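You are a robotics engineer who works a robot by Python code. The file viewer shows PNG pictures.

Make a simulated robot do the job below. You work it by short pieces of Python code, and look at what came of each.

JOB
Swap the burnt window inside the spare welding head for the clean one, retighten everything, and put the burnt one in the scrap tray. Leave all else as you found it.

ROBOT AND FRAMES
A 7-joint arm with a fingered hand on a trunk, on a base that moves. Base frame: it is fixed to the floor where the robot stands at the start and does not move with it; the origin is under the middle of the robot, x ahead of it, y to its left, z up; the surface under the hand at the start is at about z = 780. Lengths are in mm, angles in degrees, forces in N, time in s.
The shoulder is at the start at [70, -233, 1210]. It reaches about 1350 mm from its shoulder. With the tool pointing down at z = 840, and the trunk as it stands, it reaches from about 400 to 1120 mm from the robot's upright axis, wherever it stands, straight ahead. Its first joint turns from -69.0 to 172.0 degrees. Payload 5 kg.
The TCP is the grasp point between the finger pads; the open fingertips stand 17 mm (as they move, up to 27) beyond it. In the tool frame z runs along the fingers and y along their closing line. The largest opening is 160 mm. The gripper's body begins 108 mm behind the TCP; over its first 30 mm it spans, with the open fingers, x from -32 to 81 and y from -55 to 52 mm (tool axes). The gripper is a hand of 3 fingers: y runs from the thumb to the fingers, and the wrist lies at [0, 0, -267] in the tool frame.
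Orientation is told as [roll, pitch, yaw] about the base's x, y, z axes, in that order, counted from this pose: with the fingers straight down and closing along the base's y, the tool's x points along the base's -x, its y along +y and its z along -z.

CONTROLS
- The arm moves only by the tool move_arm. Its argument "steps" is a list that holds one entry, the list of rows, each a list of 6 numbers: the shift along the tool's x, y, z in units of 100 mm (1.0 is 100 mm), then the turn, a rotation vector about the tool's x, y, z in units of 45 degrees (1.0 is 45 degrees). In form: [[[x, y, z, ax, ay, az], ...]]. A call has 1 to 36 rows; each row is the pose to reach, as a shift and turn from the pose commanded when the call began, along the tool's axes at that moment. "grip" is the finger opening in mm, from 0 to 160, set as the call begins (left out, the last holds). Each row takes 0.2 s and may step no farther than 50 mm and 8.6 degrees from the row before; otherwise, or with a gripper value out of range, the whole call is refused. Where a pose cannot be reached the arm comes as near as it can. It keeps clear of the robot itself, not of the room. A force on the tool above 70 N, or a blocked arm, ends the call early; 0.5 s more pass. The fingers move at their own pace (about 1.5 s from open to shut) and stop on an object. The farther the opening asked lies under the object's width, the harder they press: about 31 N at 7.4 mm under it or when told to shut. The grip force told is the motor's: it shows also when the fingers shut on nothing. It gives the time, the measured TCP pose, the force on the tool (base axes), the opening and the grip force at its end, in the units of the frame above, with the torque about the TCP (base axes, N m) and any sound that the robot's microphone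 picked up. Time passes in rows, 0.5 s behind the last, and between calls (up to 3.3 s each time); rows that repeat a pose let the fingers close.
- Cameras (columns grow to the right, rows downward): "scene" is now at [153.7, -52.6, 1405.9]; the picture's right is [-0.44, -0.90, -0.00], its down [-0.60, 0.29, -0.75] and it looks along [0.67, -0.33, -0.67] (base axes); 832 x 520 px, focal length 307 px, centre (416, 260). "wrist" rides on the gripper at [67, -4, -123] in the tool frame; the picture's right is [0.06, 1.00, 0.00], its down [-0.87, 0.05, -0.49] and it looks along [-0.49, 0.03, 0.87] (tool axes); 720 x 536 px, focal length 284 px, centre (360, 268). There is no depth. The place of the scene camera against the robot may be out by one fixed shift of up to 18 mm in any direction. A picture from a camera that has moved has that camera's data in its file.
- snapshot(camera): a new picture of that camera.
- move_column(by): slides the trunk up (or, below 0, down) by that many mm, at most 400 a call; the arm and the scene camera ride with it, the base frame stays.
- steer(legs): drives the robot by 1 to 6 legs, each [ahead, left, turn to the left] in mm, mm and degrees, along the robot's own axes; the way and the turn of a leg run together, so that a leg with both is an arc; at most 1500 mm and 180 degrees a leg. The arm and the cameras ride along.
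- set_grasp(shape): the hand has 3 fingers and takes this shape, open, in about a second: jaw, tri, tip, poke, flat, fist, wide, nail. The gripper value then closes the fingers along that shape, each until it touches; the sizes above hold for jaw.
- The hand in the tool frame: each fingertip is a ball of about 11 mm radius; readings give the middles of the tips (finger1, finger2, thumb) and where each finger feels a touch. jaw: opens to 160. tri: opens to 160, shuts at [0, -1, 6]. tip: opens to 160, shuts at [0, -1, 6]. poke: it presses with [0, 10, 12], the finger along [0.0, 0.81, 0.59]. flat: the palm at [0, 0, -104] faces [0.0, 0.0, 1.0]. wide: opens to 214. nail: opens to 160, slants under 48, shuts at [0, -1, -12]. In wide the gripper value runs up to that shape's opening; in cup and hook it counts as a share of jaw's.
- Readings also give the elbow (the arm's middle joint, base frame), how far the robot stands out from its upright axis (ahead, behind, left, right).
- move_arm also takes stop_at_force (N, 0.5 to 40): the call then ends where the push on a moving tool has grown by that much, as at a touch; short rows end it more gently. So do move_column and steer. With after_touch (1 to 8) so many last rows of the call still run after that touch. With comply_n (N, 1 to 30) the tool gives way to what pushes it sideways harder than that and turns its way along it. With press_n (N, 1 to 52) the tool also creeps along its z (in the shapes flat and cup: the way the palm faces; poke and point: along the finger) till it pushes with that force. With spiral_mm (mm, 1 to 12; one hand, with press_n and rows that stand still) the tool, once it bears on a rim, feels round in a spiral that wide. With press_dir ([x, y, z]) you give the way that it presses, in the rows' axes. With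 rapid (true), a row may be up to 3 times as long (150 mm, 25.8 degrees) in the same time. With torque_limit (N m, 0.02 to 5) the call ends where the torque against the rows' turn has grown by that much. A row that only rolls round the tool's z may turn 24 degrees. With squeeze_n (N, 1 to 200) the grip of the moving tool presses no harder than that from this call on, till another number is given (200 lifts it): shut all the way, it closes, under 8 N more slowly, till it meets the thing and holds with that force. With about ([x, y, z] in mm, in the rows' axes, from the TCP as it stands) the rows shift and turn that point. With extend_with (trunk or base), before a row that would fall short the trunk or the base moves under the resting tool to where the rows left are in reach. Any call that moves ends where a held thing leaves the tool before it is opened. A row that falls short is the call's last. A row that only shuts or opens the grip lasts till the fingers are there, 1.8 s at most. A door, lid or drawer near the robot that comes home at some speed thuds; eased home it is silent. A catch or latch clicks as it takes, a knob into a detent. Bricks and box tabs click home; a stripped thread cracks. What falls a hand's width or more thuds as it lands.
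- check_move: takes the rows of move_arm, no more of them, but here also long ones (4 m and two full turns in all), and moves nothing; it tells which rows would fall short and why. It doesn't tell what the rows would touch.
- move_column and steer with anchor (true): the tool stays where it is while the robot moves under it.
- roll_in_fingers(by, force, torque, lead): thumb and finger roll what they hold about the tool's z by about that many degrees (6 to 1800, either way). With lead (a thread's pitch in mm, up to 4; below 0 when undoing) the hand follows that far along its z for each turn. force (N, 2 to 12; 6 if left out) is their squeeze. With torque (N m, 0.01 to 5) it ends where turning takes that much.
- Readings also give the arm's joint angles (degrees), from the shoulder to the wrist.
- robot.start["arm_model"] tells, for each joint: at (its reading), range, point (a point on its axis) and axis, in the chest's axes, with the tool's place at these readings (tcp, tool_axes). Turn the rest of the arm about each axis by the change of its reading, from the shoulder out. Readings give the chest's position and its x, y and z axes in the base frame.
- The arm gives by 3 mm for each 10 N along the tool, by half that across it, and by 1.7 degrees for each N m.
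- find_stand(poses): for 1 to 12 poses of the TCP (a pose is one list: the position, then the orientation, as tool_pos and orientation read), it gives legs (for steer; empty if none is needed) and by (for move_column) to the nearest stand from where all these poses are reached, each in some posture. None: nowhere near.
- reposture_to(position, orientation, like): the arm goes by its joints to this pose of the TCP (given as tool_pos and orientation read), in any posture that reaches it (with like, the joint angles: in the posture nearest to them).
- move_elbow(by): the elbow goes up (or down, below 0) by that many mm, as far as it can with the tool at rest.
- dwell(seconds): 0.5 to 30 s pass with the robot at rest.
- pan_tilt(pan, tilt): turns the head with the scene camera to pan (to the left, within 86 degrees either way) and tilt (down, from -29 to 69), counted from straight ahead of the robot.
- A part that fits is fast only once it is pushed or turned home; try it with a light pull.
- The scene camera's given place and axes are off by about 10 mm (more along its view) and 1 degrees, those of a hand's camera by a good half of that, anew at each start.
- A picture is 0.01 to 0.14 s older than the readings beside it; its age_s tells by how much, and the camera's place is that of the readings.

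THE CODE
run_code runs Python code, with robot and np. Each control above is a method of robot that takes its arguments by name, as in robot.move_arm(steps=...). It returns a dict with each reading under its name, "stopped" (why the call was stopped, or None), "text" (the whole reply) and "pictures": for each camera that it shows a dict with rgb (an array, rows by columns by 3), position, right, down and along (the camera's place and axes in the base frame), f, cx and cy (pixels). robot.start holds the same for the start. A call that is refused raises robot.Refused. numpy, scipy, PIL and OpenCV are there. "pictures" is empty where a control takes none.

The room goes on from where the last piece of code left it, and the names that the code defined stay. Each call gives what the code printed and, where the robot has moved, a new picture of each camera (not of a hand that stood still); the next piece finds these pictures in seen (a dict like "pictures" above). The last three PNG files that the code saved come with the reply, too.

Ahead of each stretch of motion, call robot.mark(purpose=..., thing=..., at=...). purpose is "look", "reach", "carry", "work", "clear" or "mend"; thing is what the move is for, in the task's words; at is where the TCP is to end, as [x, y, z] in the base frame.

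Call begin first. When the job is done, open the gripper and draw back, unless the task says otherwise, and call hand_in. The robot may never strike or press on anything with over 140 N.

Request:
begin()

```text
The code runs in /workdir/runs/start0.
t: 0.0
tool_pos: [669.3, -137.2, 1104.5]
orientation: [0.1, 0.0, 0.0]
force: [0.6, 0.8, 0.0]
torque: [0.0, -0.03, 0.01]
opening: 159.7
grasp_force: 0.1
shape: jaw
fingertips: [[15.4, 89.2, 7.6], [-15.4, 89.6, 6.8], [-1.0, -91.6, 5.0]]
joint angles: [125.1, 34.3, -105.0, 113.6, -83.7, 28.2, 77.0]
elbow: [472.2, -521.6, 1479.8]
trunk travel left (down, up): [-600.0, 340.0]
robot x, y, heading: [-2.8, -1.7, -0.1]
stands out: [728.0, 280.0, 280.0, 612.0]
chest position: [4.9, -5.1, 1210.3]
chest axes: [[1.0, 0.0, -0.0042], [0.0, 1.0, 0.0035], [0.0042, -0.0035, 1.0]]
head pan, tilt: [-26.0, 41.4]
at 0 s; pictures: scene, wrist
```

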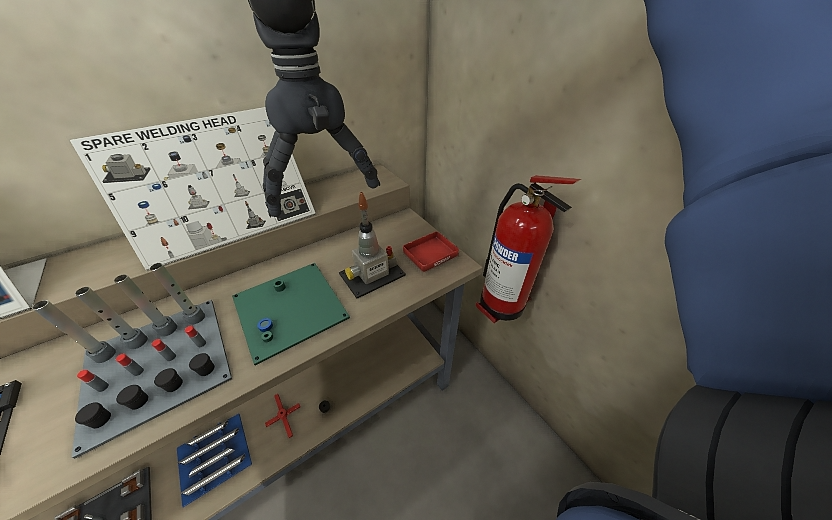

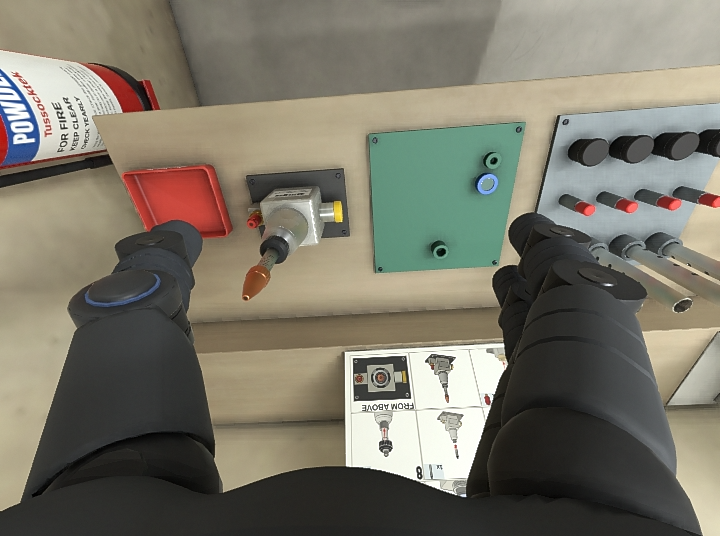

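```python
from PIL import Image
import numpy as np, cv2
print(robot.start.keys())
print(robot.start['arm_model'])
P=robot.start['pictures']
for k,v in P.items():
    print(k,{a:(b if a!='rgb' else b.shape) for a,b in v.items()})
def crop(p,x0,y0,x1,y1,s=4,name='c.png',rot=0):
    im=Image.fromarray(p['rgb']).crop((x0,y0,x1,y1)).resize(((x1-x0)*s,(y1-y0)*s),Image.BICUBIC)
    if rot: im=im.rotate(rot,expand=True)
    im.save(name)
crop(P['scene'],60,95,330,280,5,'a.png')
crop(P['scene'],220,170,480,370,5,'b.png')
crop(P['wrist'],220,120,540,320,4,'c.png')
```

```text
dict_keys(['stopped', 'text', 't', 'tool_pos', 'orientation', 'force', 'torque', 'opening', 'grasp_force', 'shape', 'fingertips', 'joint angles', 'elbow', 'trunk travel left (down, up)', 'robot x, y, heading', 'stands out', 'chest position', 'chest axes', 'head pan, tilt', 'pictures', 'arm_model'])
{'at': [125.11, 34.3, -105.03, 113.63, -83.72, 28.19, 77.04], 'range': [[-66.0, 170.0], [-23.0, 147.0], [-147.0, 147.0], [2.0, 144.0], [-84.0, 84.0], [-115.0, 115.0], [-172.0, 172.0]], 'point': [[64.9, -141.0, 1.3], [64.9, -229.0, 1.6], [178.4, -323.6, 82.5], [465.6, -514.4, 275.0], [614.2, -116.1, 250.6], [658.2, -126.6, 167.9], [658.6, -126.9, 112.9]], 'axis': [[0.0, -1.0, 0.0035], [0.5786, -0.0029, -0.8156], [0.6737, -0.5619, 0.48], [-0.4397, 0.2172, 0.8715], [0.8553, -0.1949, 0.4801], [0.2244, 0.9745, -0.0041], [0.0076, -0.006, -1.0]], 'slides': [False, False, False, False, False, False, False], 'tcp': [660.2, -128.2, -98.8], 'tool_axes': [[-1.0, 0.0001, -0.0076], [0.0002, 1.0, -0.006], [0.0076, -0.006, -1.0]]}
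scene {'position': array([ 153.7,  -52.6, 1405.9]), 'right': array([-0.4381, -0.8989, -0.0013]), 'down': array([-0.5982,  0.2926, -0.746 ]), 'along': array([ 0.671 , -0.3261, -0.6659]), 'f': 306.6, 'cx': 416.0, 'cy': 260.0, 'age_s': 0.039, 'rgb': (520, 832, 3)}
wrist {'position': array([ 603.9, -138.2, 1226. ]), 'right': array([-6.290e-02,  9.981e-01,  2.000e-04]), 'down': array([0.8693, 0.0546, 0.4914]), 'along': array([ 0.4904,  0.031 , -0.8709]), 'f': 284.5, 'cx': 360.0, 'cy': 268.0, 'age_s': 0.037, 'rgb': (536, 720, 3)}
at 0 s; pictures: a.png, b.png, c.png
```

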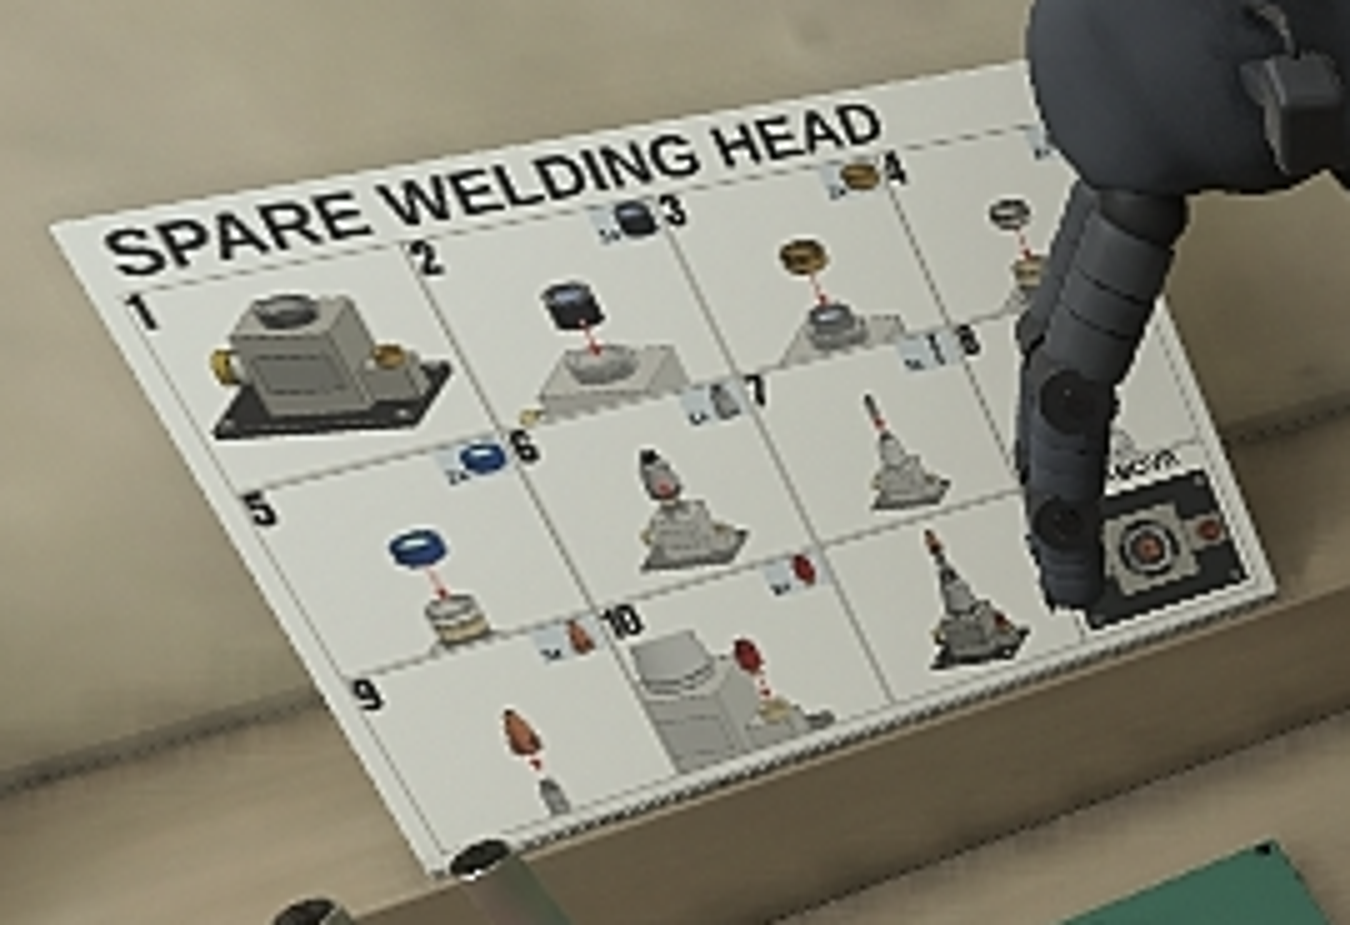

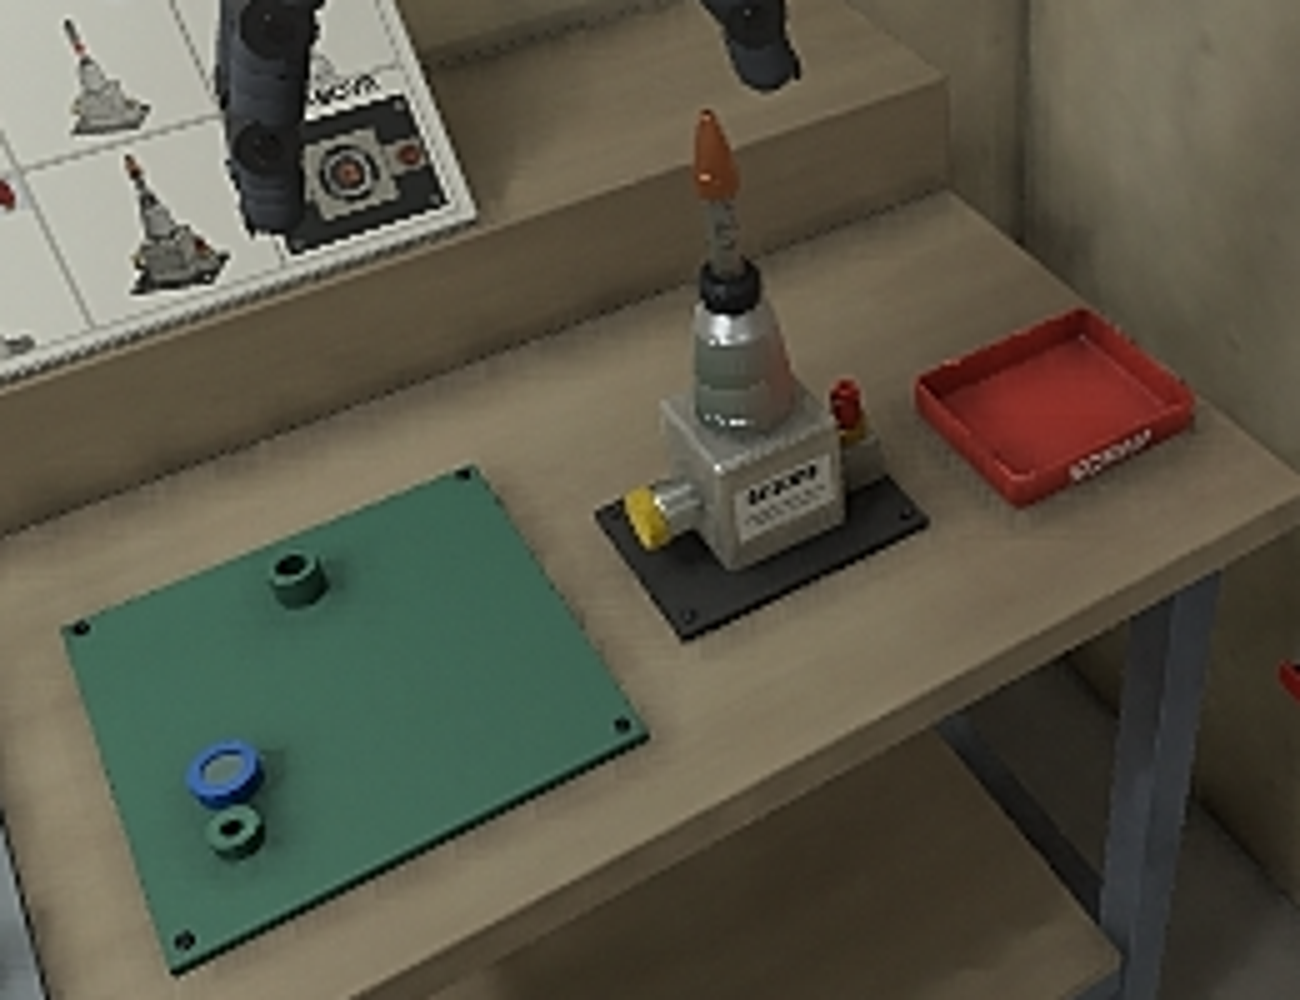

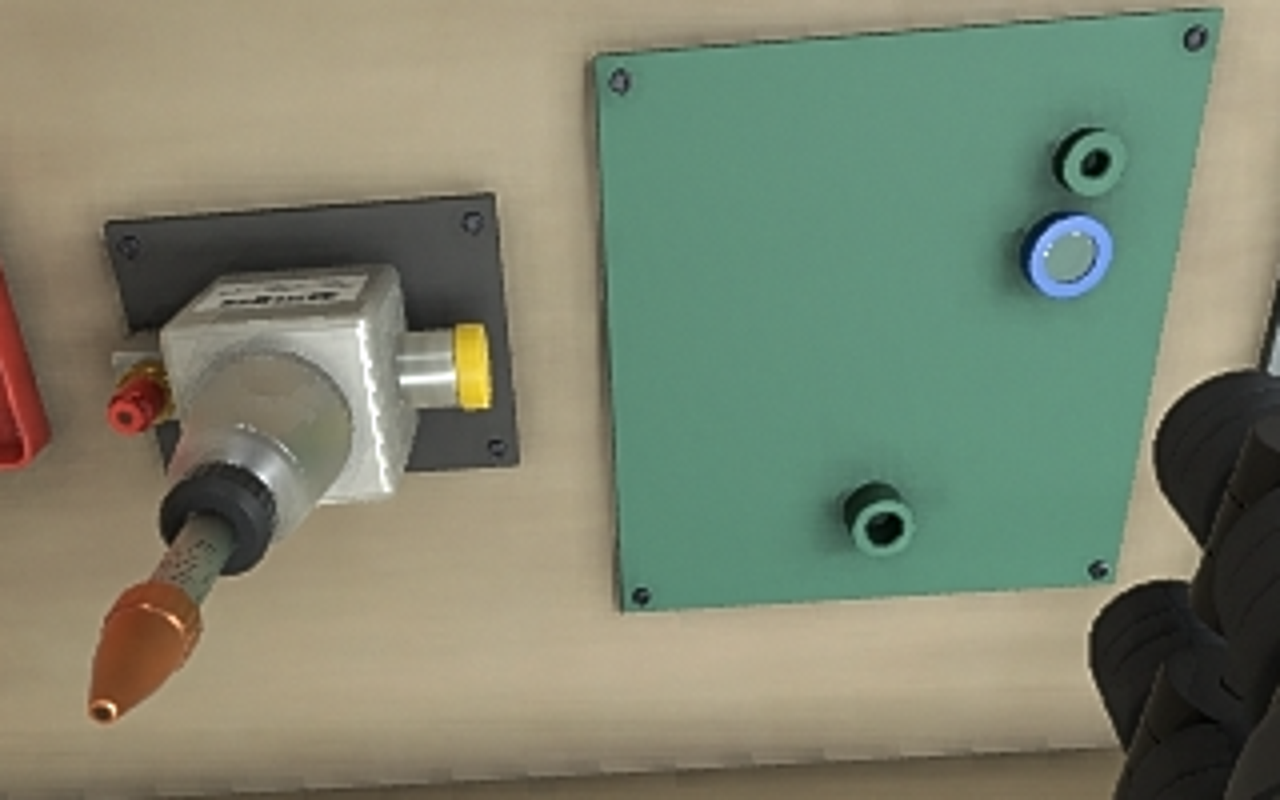

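```python
def snap(cam,n=1):
    ps=[robot.snapshot(camera=cam)['pictures'][cam] for i in range(n)]
    p=dict(ps[-1]); p['rgb']=np.mean([q['rgb'].astype(float) for q in ps],0).round().astype(np.uint8)
    return p
S0=snap('scene',4); W0=snap('wrist',4)
def crop(p,x0,y0,x1,y1,s=4,name='c.png',rot=0):
    im=Image.fromarray(p['rgb']).crop((x0,y0,x1,y1)).resize(((x1-x0)*s,(y1-y0)*s),Image.LANCZOS)
    if rot: im=im.rotate(rot,expand=True)
    im.save(name)
crop(W0,335,335,515,505,6,'a.png',180)
src=np.float32([[70,139.5],[268,106],[315,215],[146,271]])
H=cv2.getPerspectiveTransform(src,np.float32([[0,0],[1400,0],[1400,1000],[0,1000]]))
Image.fromarray(cv2.warpPerspective(S0['rgb'],H,(1400,1000),flags=cv2.INTER_CUBIC)).save('b.png')
crop(S0,330,180,420,305,8,'c.png')
print(robot.snapshot(camera='scene')['text'])
```

```text
taken
at 0 s; pictures: a.png, b.png, c.png
```

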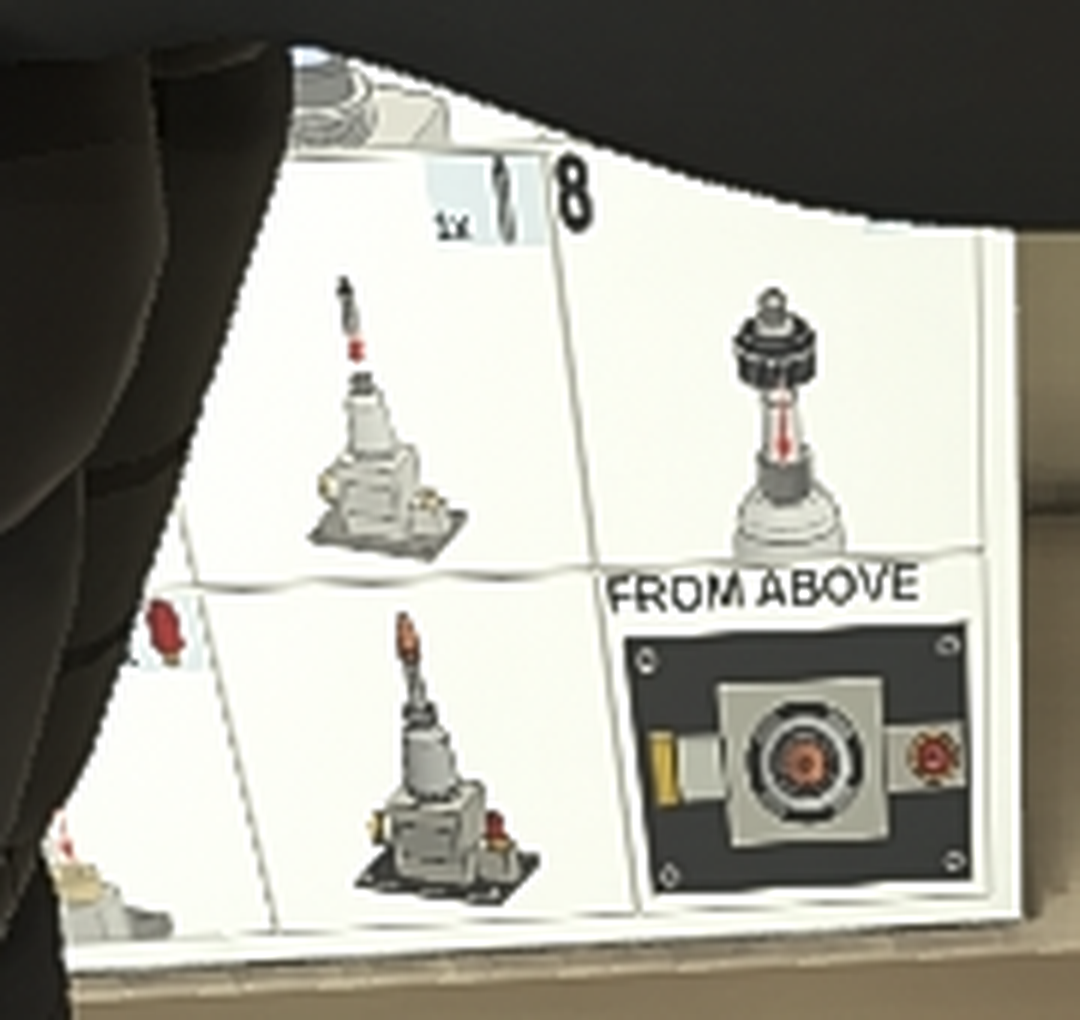

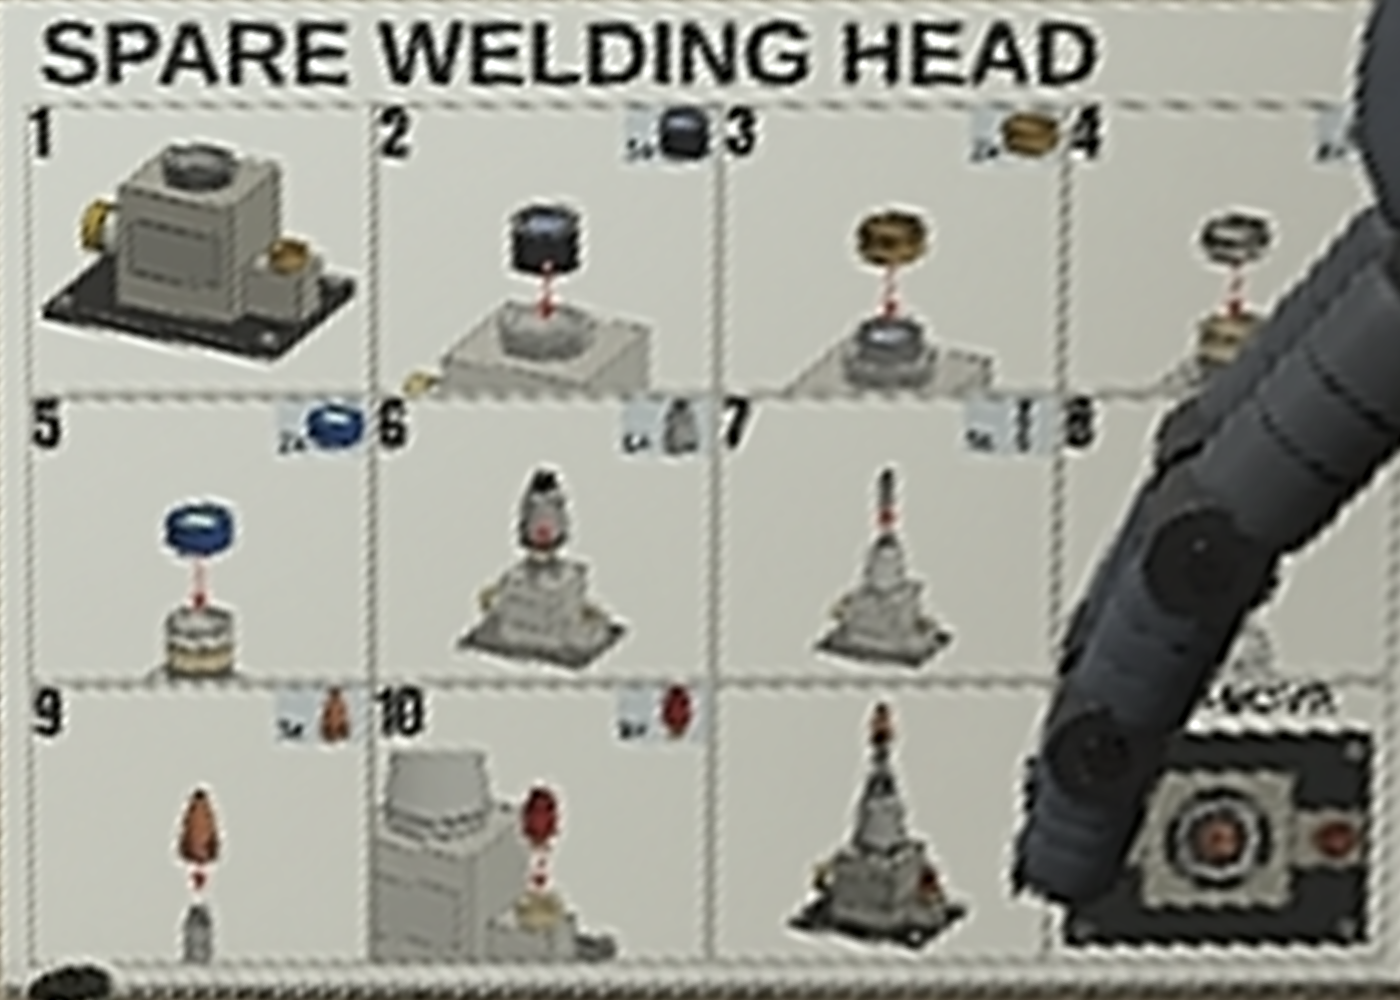

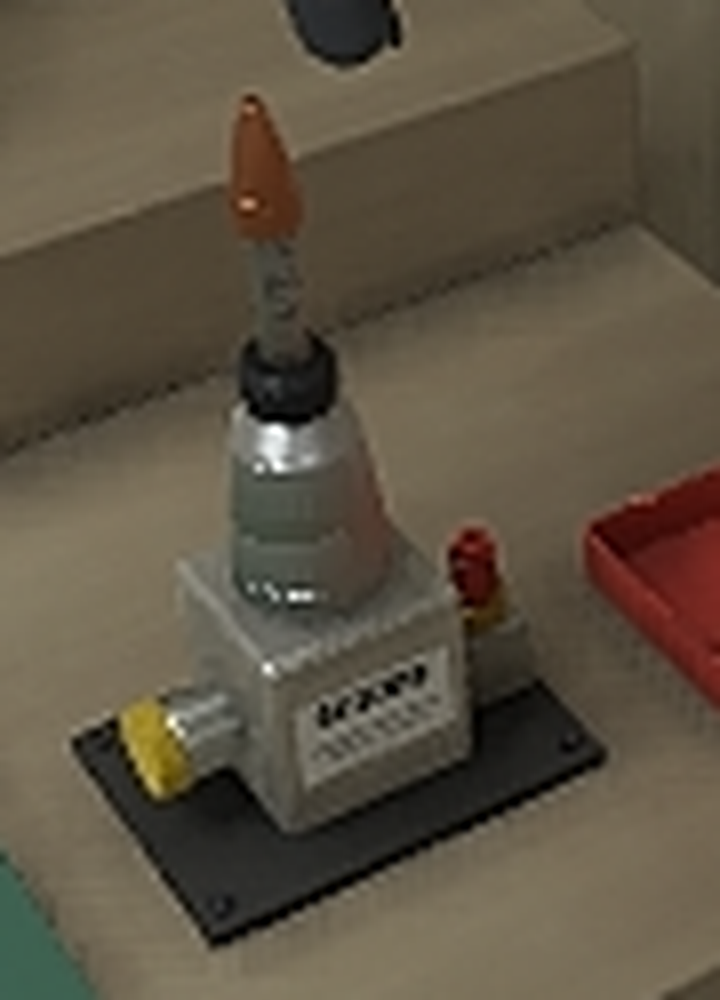

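```python
from scipy.spatial.transform import Rotation as Rot
np.set_printoptions(precision=1,suppress=True,linewidth=150)
def ray(p,u,v):
    d=p['along']+p['right']*(u-p['cx'])/p['f']+p['down']*(v-p['cy'])/p['f']
    return np.array(p['position'],float),d/np.linalg.norm(d)
def tri(*obs):
    A=np.zeros((3,3));b=np.zeros(3);rs=[]
    for p,u,v in obs:
        o,d=ray(p,u,v);M=np.eye(3)-np.outer(d,d);A+=M;b+=M@o;rs.append((o,M))
    x=np.linalg.solve(A,b)
    return x,[round(float(np.linalg.norm(M@(x-o))),1) for o,M in rs]
def onz(p,u,v,z):
    o,d=ray(p,u,v);return o+d*(z-o[2])/d[2]
def proj(p,X):
    d=np.array(X,float)-p['position'];z=d@p['along']
    return np.array([p['cx']+p['f']*(d@p['right'])/z,p['cy']+p['f']*(d@p['down'])/z])
sb=lambda x,y:(220+x/5,170+y/5); wc=lambda x,y:(220+x/4,120+y/4)
F={'matFL':((81,628),(1099,570)),'matFR':((462,474),(641,596)),'matNR':((622,724),(619,82)),'matNL':((184,941),(1195,38)),
'plNL':((688,616),(472,222)),'plNR':((906,516),(128,246)),'plFL':((612,515),(497,448)),
'tip':((706,113),(103,711)),'win':((225,768),(1070,256)),'sockS':((232,828),(1096,162)),'sockL':((295,565),(884,527)),'red':((846,385),(127,415)),'bodyNL':((722,466),(362,322))}
for k,(a,b) in F.items():
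    print(k,tri((S0,*sb(*a)),(W0,*wc(*b))), onz(W0,*wc(*b),784), onz(S0,*sb(*a),784))
```

```text
matFL (array([826.9, 121. , 802.7]), [16.1, 16.1]) [826.7 114.2 784. ] [863.9 141.8 784. ]
matFR (array([827. , -79.8, 837.4]), [13.0, 13.0]) [852.6 -86.2 784. ] [897.3 -68.9 784. ]
matNR (array([ 641.9, -108. ,  818.2]), [8.6, 8.6]) [ 643.4 -114.6  784. ] [ 672.4 -102.3  784. ]
matNL (array([620.1,  92. , 798.8]), [13.2, 13.2]) [616.7  85.3 784. ] [639.9 108.6 784. ]
plNL (array([ 687.1, -155.5,  827.7]), [7.5, 7.5]) [ 695.1 -165.6  784. ] [ 728.3 -155.2  784. ]
plNR (array([ 699.7, -275.9,  834.6]), [2.0, 2.0]) [ 712.2 -296.1  784. ] [ 747.5 -293.3  784. ]
plFL (array([ 766.2, -142. ,  835.4]), [9.4, 9.4]) [ 785.7 -153.   784. ] [ 823.4 -139.9  784. ]
tip (array([ 701.2, -196. , 1094.3]), [0.6, 0.6]) [ 931.  -334.6  784. ] [1245.6 -337.4  784. ]
win (array([691.5,  61.8, 817.6]), [13.5, 13.5]) [693.3  62.9 784. ] [732.1  81.9 784. ]
sockS (array([660. ,  63.7, 812.9]), [13.3, 13.3]) [659.3  62.8 784. ] [693.6  82.6 784. ]
sockL (array([794.9,  12. , 833.9]), [13.9, 13.9]) [811.8  15.2 784. ] [862.3  31.5 784. ]
red (array([ 731.3, -257.6,  907.5]), [0.7, 0.7]) [ 780.8 -304.9  784. ] [ 874.2 -307.5  784. ]
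bodyNL (array([ 699.1, -183.9,  908.5]), [4.3, 4.3]) [ 736.  -207.9  784. ] [ 835.6 -211.2  784. ]
at 0 s; pictures: none, as the robot has not moved
```

```python
from PIL import ImageDraw
def cropg(p,x0,y0,x1,y1,s=8,name='c.png',step=10,pts=None,lines=None,gamma=1.0,grid=True):
    a=p['rgb']
    if gamma!=1: a=(255*(a/255.)**gamma).astype(np.uint8)
    im=Image.fromarray(a).crop((x0,y0,x1,y1)).resize(((x1-x0)*s,(y1-y0)*s),Image.BICUBIC)
    d=ImageDraw.Draw(im)
    if grid:
        for x in range((x0//step+1)*step,x1,step):
            d.line([((x-x0)*s,0),((x-x0)*s,8)],fill=(255,0,0)); d.text(((x-x0)*s+2,8),str(x),fill=(255,255,0))
        for y in range((y0//step+1)*step,y1,step):
            d.line([(0,(y-y0)*s),(8,(y-y0)*s)],fill=(255,0,0)); d.text((10,(y-y0)*s-5),str(y),fill=(255,255,0))
    for q in (pts if pts is not None else []):
        x,y=(q[0]-x0)*s,(q[1]-y0)*s; d.line([(x-4,y),(x+4,y)],fill=(255,0,255)); d.line([(x,y-4),(x,y+4)],fill=(255,0,255))
    for L in (lines or []):
        d.line([((q[0]-x0)*s,(q[1]-y0)*s) for q in L],fill=(0,255,255))
    im.save(name)
def circ(p,c,r,z=None,n=48):
    z=c[2] if z is None else z
    return [proj(p,[c[0]+r*np.cos(a),c[1]+r*np.sin(a),z]) for a in np.linspace(0,2*np.pi,n+1)]
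cropg(W0,230,160,360,310,8,'a.png')
ax=np.array([749,-225.])
cropg(W0,230,160,360,310,8,'b.png',lines=[circ(W0,ax,r,z) for z,r in [(1030,3),(1000,11),(960,16),(945,16),(935,22),(900,26),(875,27)]])
cropg(W0,420,140,520,270,8,'c.png')
```

```text
at 0 s; pictures: a.png, b.png, c.png
```

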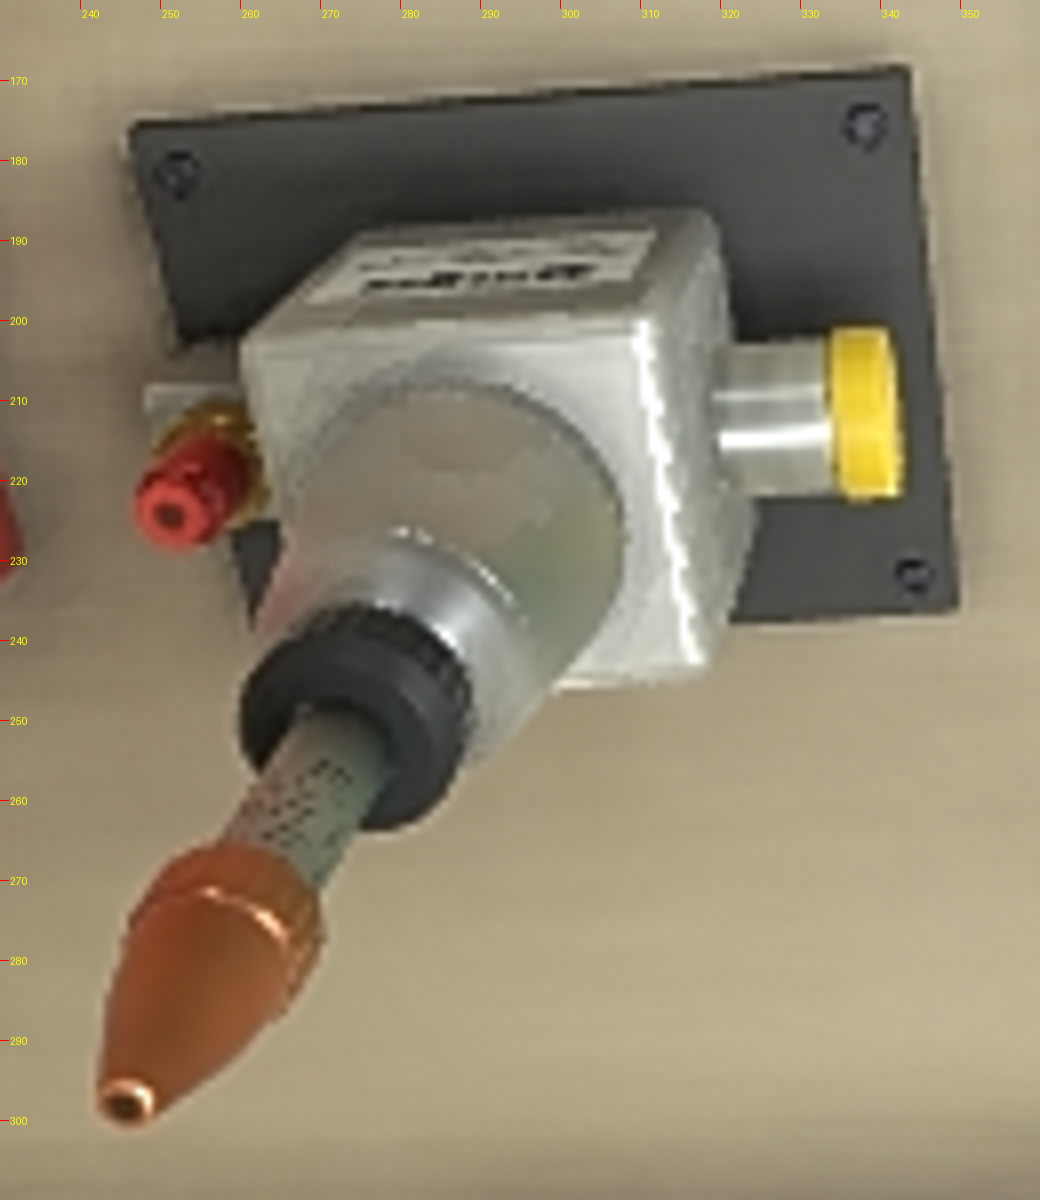

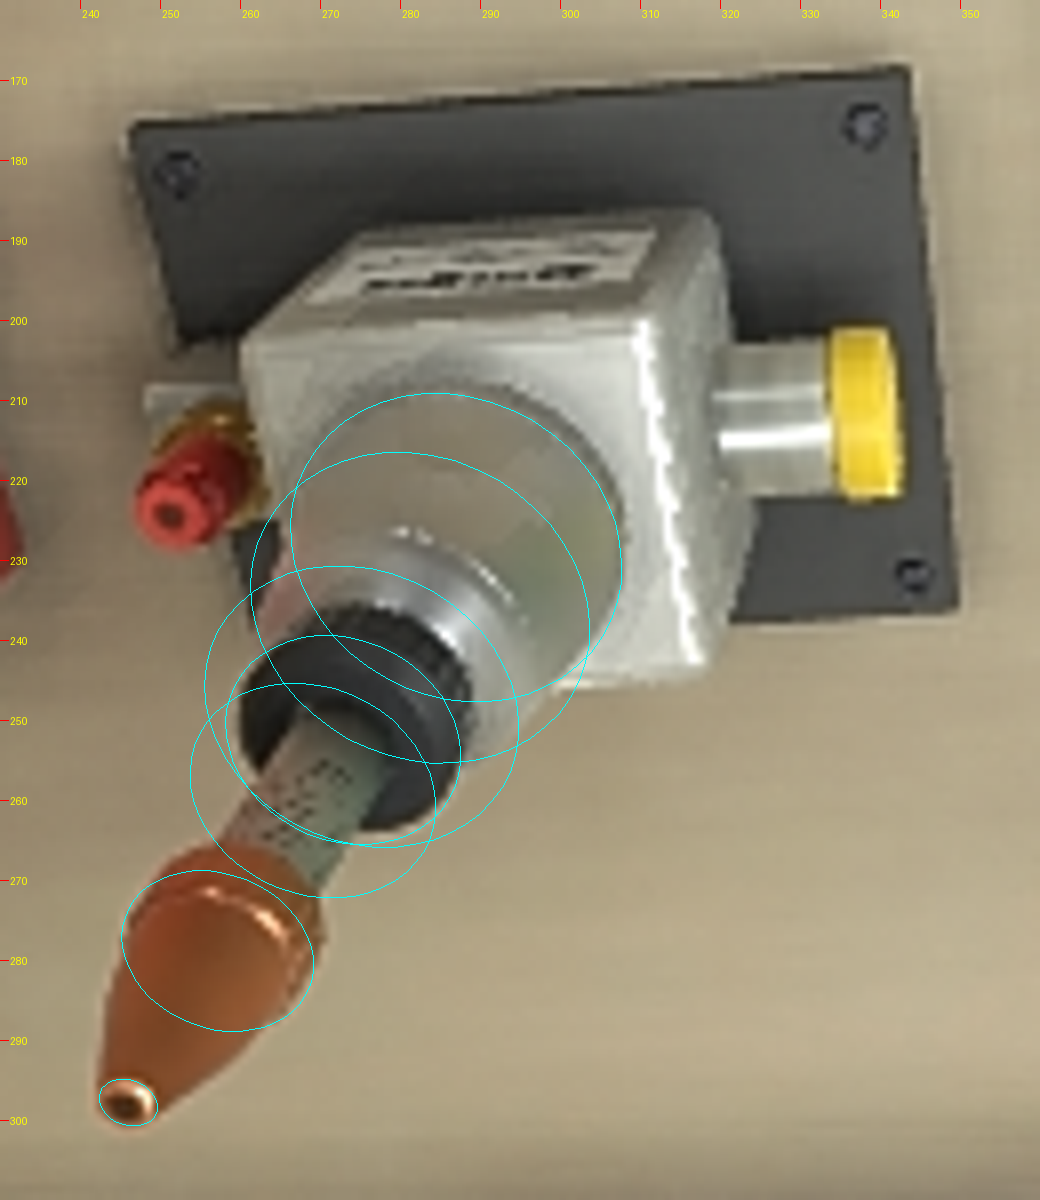

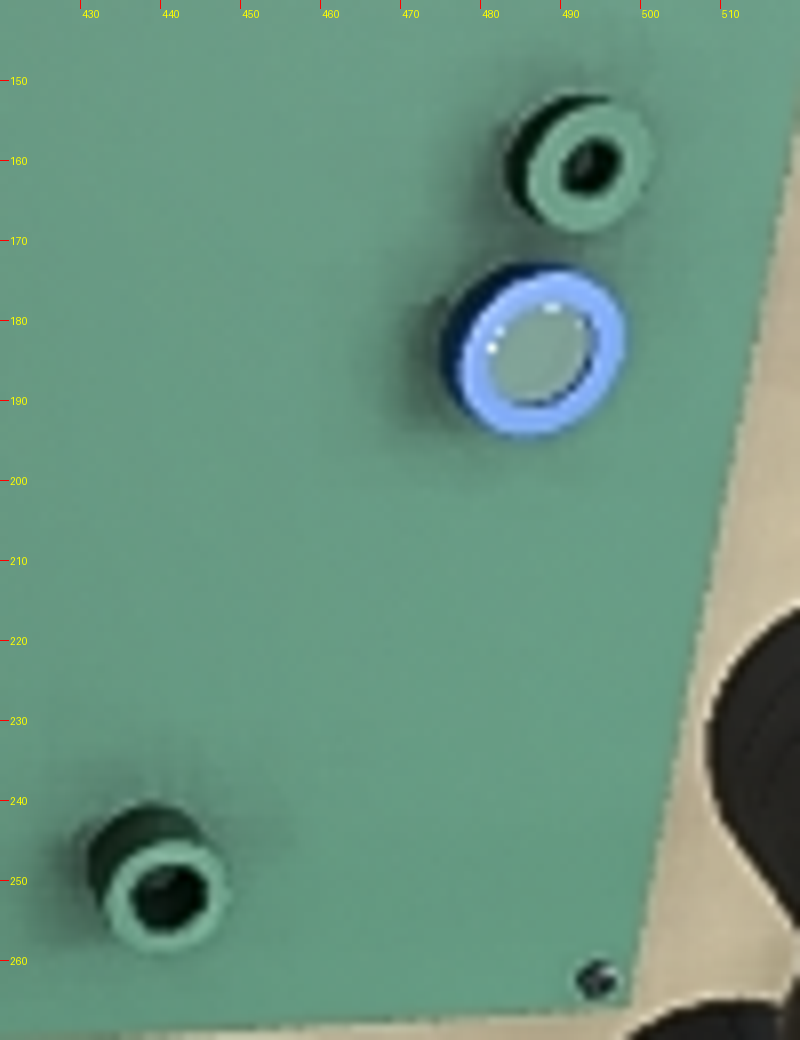

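```python
for uv in [(470,345),(540,420),(598,478)]: print('wall floor',onz(S0,*uv,0))
print('table corner',onz(W0,93,116,780),onz(S0,483,268,780),'back',onz(W0,300,318,780),onz(S0,410,208,780))
for uv in [(123,172),(214,165),(233,233)]: print('tray',onz(W0,*uv,800))
for uv in [(370,134),(526,122),(376,273),(498.5,265.5)]: print('mat',onz(W0,*uv,786))
print('win',onz(W0,487.6,184,796),'sockS',onz(W0,493.8,160.6,798),'sockL',onz(W0,441,252,804))
R0=np.diag([-1.,1,-1])
def Rm(o): return Rot.from_euler('xyz',o,degrees=True).as_matrix()@R0
st=dict(robot.start)
CMD={'p':np.array(st['tool_pos'],float),'R':Rm(st['orientation'])}
def row(p,R,p0=None,Ra=None):
    p0=CMD['p'] if p0 is None else p0; Ra=CMD['R'] if Ra is None else Ra
    return list(Ra.T@(np.array(p,float)-p0)/100)+list(Rot.from_matrix(Ra.T@R).as_rotvec(degrees=True)/45)
for name,ps in {'head':[([749,-225,1075],0),([749,-225,920],0)],'mat':[([749,-225,1075],0),([740,-40,1075],0),([740,-40,800],0)],'win':[([690,60,1075],0),([690,60,800],0)],'tray':[([750,-370,1075],0),([750,-370,800],0)]}.items():
    print(name,robot.check_move(steps=[[row(p,Rm([0,0,y])) for p,y in ps]])['text'])
```

```text
wall floor [ 843.  -702.1    0. ]
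wall floor [ 395.6 -767.7    0. ]
wall floor [ 136.8 -817.9    0. ]
table corner [ 637.3 -506.   780. ] [ 664.6 -522.6  780. ] back [ 977.1 -234.8  780. ] [1060.1 -468.2  780. ]
tray [ 706.4 -474.6  800. ]
tray [ 688.4 -341.7  800. ]
tray [ 792.1 -330.9  800. ]
mat [ 635.3 -122.1  786. ]
mat [606.9  91.2 786. ]
mat [860.1 -93.2 786. ]
mat [831.2 121.4 786. ]
win [690.9  57.6 796. ] sockS [657.6  56.2 798. ] sockL [802.9   8.4 804. ]
head every row is in reach
fingertips at the last pose, as now bent (base frame): [[733.0, -133.0, 913.0], [763.0, -133.0, 913.0], [748.0, -315.0, 916.0]]
mat every row is in reach
fingertips at the last pose, as now bent (base frame): [[724.0, 52.0, 793.0], [754.0, 52.0, 793.0], [739.0, -130.0, 795.0]]
win every row is in reach
fingertips at the last pose, as now bent (base frame): [[674.0, 152.0, 793.0], [704.0, 152.0, 793.0], [689.0, -30.0, 795.0]]
tray every row is in reach
fingertips at the last pose, as now bent (base frame): [[734.0, -278.0, 794.0], [764.0, -278.0, 794.0], [749.0, -460.0, 796.0]]
at 0 s; pictures: scene, wrist
```

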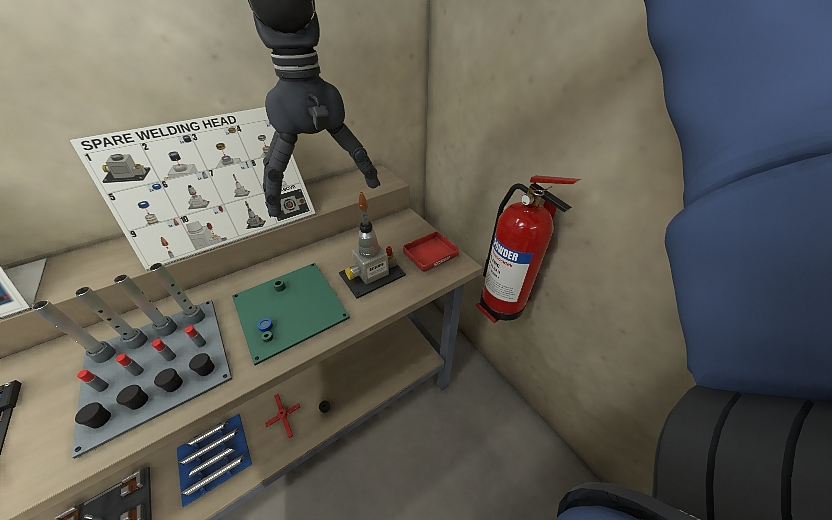

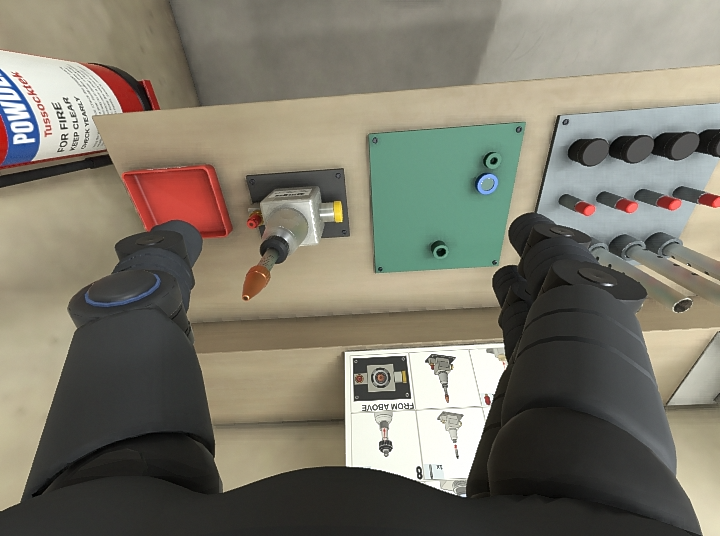

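```python
from scipy.spatial.transform import Slerp
LOG=[]; VIEWS={}
def show(r,keys=('t','tool_pos','orientation','force','torque','opening','grasp_force','fingertips','joint angles','elbow','stopped')):
    print(r['text'])
def sync(r):
    CMD['p']=np.array(r['tool_pos'],float); CMD['R']=Rm(r['orientation'])
def path(wps,v=35.,w=8.0,ease=True):
    """wps: list of (p,R); rows along the polyline, eased at both ends"""
    ps=[CMD['p']]+[np.array(p,float) for p,R in wps]; Rs=[CMD['R']]+[R for p,R in wps]
    L=[max(np.linalg.norm(ps[i+1]-ps[i])/v,np.degrees(Rot.from_matrix(Rs[i].T@Rs[i+1]).magnitude())/w,1e-6) for i in range(len(wps))]
    S=np.r_[0,np.cumsum(L)]; T=S[-1]
    if ease and T>1.5:
        n=int(np.ceil(T+1)); inc=np.ones(n); inc[0]=inc[-1]=.5
    else:
        n=max(1,int(np.ceil(T))); inc=np.ones(n)
    s=np.cumsum(inc)/inc.sum()*T; s[-1]=T
    sl=Slerp(S,Rot.from_matrix(Rs))
    return [(np.array([np.interp(x,S,[p[k] for p in ps]) for k in range(3)]),sl([min(x,T)]).as_matrix()[0]) for x in s]
def run(poses,quiet=False,**kw):
    global LAST
    rows=[[float(x) for x in row(p,R)] for p,R in poses]
    r=robot.move_arm(steps=[rows],**kw); LAST=r
    CMD['p'],CMD['R']=np.array(poses[-1][0],float),poses[-1][1]
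    if r['stopped'] or 'press_n' in kw or 'comply_n' in kw: sync(r)
    LOG.append(r)
    if not quiet: show(r)
    return r
def go(p,yaw,v=35.,w=8.0,via=(),**kw):
    wp=[(q,Rm([0,0,y])) for q,y in via]+[(p,Rm([0,0,yaw]))]
    return run(path(wp,v,w),**kw)
def keep(name,n=3):
    p=snap('wrist',n); p['tp']=np.array(LAST['tool_pos'],float); p['tR']=Rm(LAST['orientation']); VIEWS[name]=p; return p
W0['tp']=np.array(st['tool_pos'],float); W0['tR']=Rm(st['orientation']); VIEWS['W0']=W0
robot.mark(purpose='reach',thing='spare welding head',at=[749,-225,1075])
r=go([749,-225,1075],-65,grip=70)
W1=keep('W1'); S1=snap('scene',3)
```

```text
t: 3.1
tool_pos: [748.4, -222.8, 1075.5]
orientation: [0.1, -0.2, -65.1]
force: [0.0, 0.3, 1.4]
torque: [0.01, 0.0, -0.03]
opening: 69.4
grasp_force: 0.0
shape: jaw
fingertips: [[15.5, 44.8, 5.8], [-15.3, 45.0, 5.6], [0.5, -47.7, 5.2]]
joint angles: [132.3, 34.3, -124.8, 105.3, -73.1, 29.9, 130.1]
elbow: [441.1, -521.6, 1518.8]
joints allow a turn about the tool's z of: [40.0, -300.0]
trunk travel left (down, up): [-600.0, 340.0]
robot x, y, heading: [-2.8, -1.7, -0.1]
stands out: [837.0, 280.0, 280.0, 627.0]
chest position: [4.8, -3.5, 1209.1]
chest axes: [[1.0, 0.0, -0.0043], [0.0, 1.0, 0.0037], [0.0043, -0.0038, 1.0]]
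head pan, tilt: [-26.0, 41.4]
at 3 s; pictures: scene, wrist
```

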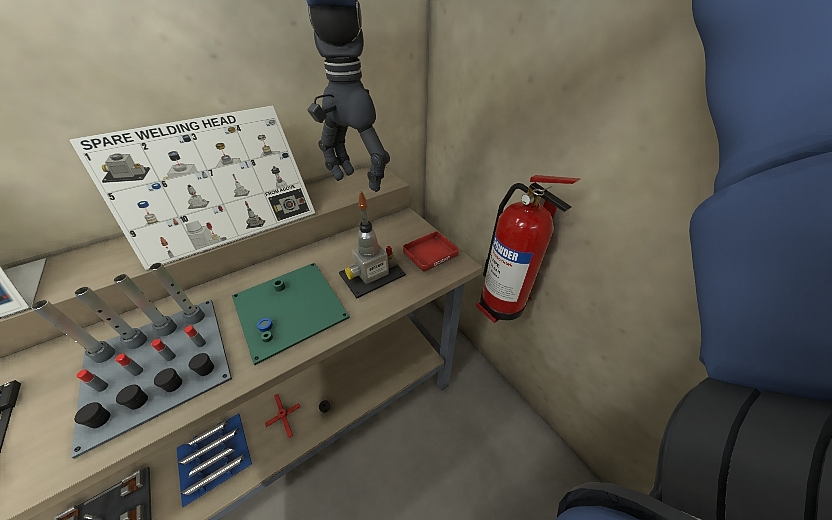

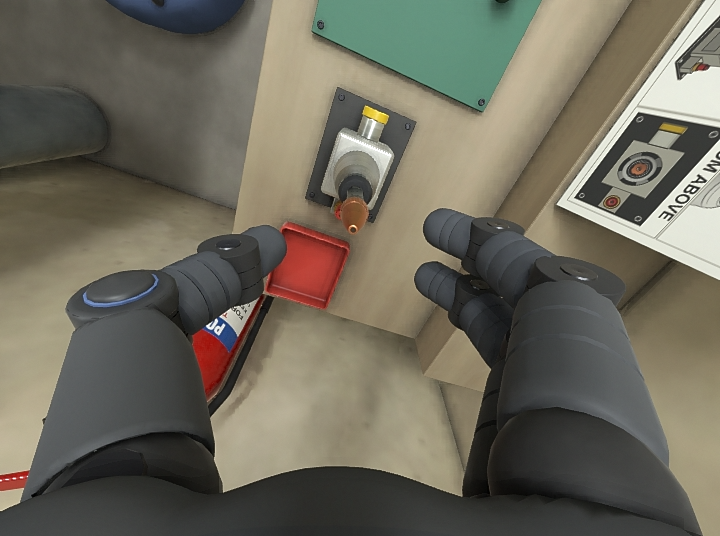

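```python
cropg(W1,295,75,425,245,7,'a.png',gamma=0.8)
src=np.float32([[70,139.5],[273,106],[315,215],[146,271]])
H=cv2.getPerspectiveTransform(src,np.float32([[0,0],[1400,0],[1400,1000],[0,1000]]))
Image.fromarray(cv2.warpPerspective(S1['rgb'],H,(1400,1000),flags=cv2.INTER_CUBIC)).save('b.png')
cropg(W1,550,0,720,290,4,'c.png')
print({a:(b if a!='rgb' else b.shape) for a,b in W1.items()})
```

```text
{'position': array([ 716.5, -163.1, 1198. ]), 'right': array([0.9, 0.5, 0. ]), 'down': array([ 0.4, -0.8,  0.5]), 'along': array([ 0.2, -0.4, -0.9]), 'f': 284.5, 'cx': 360.0, 'cy': 268.0, 'age_s': 0.031, 'rgb': (536, 720, 3), 'tp': array([ 748.4, -222.8, 1075.5]), 'tR': array([[-0.4,  0.9,  0. ],
       [ 0.9,  0.4, -0. ],
       [-0. ,  0. , -1. ]])}
at 3 s; pictures: a.png, b.png, c.png
```

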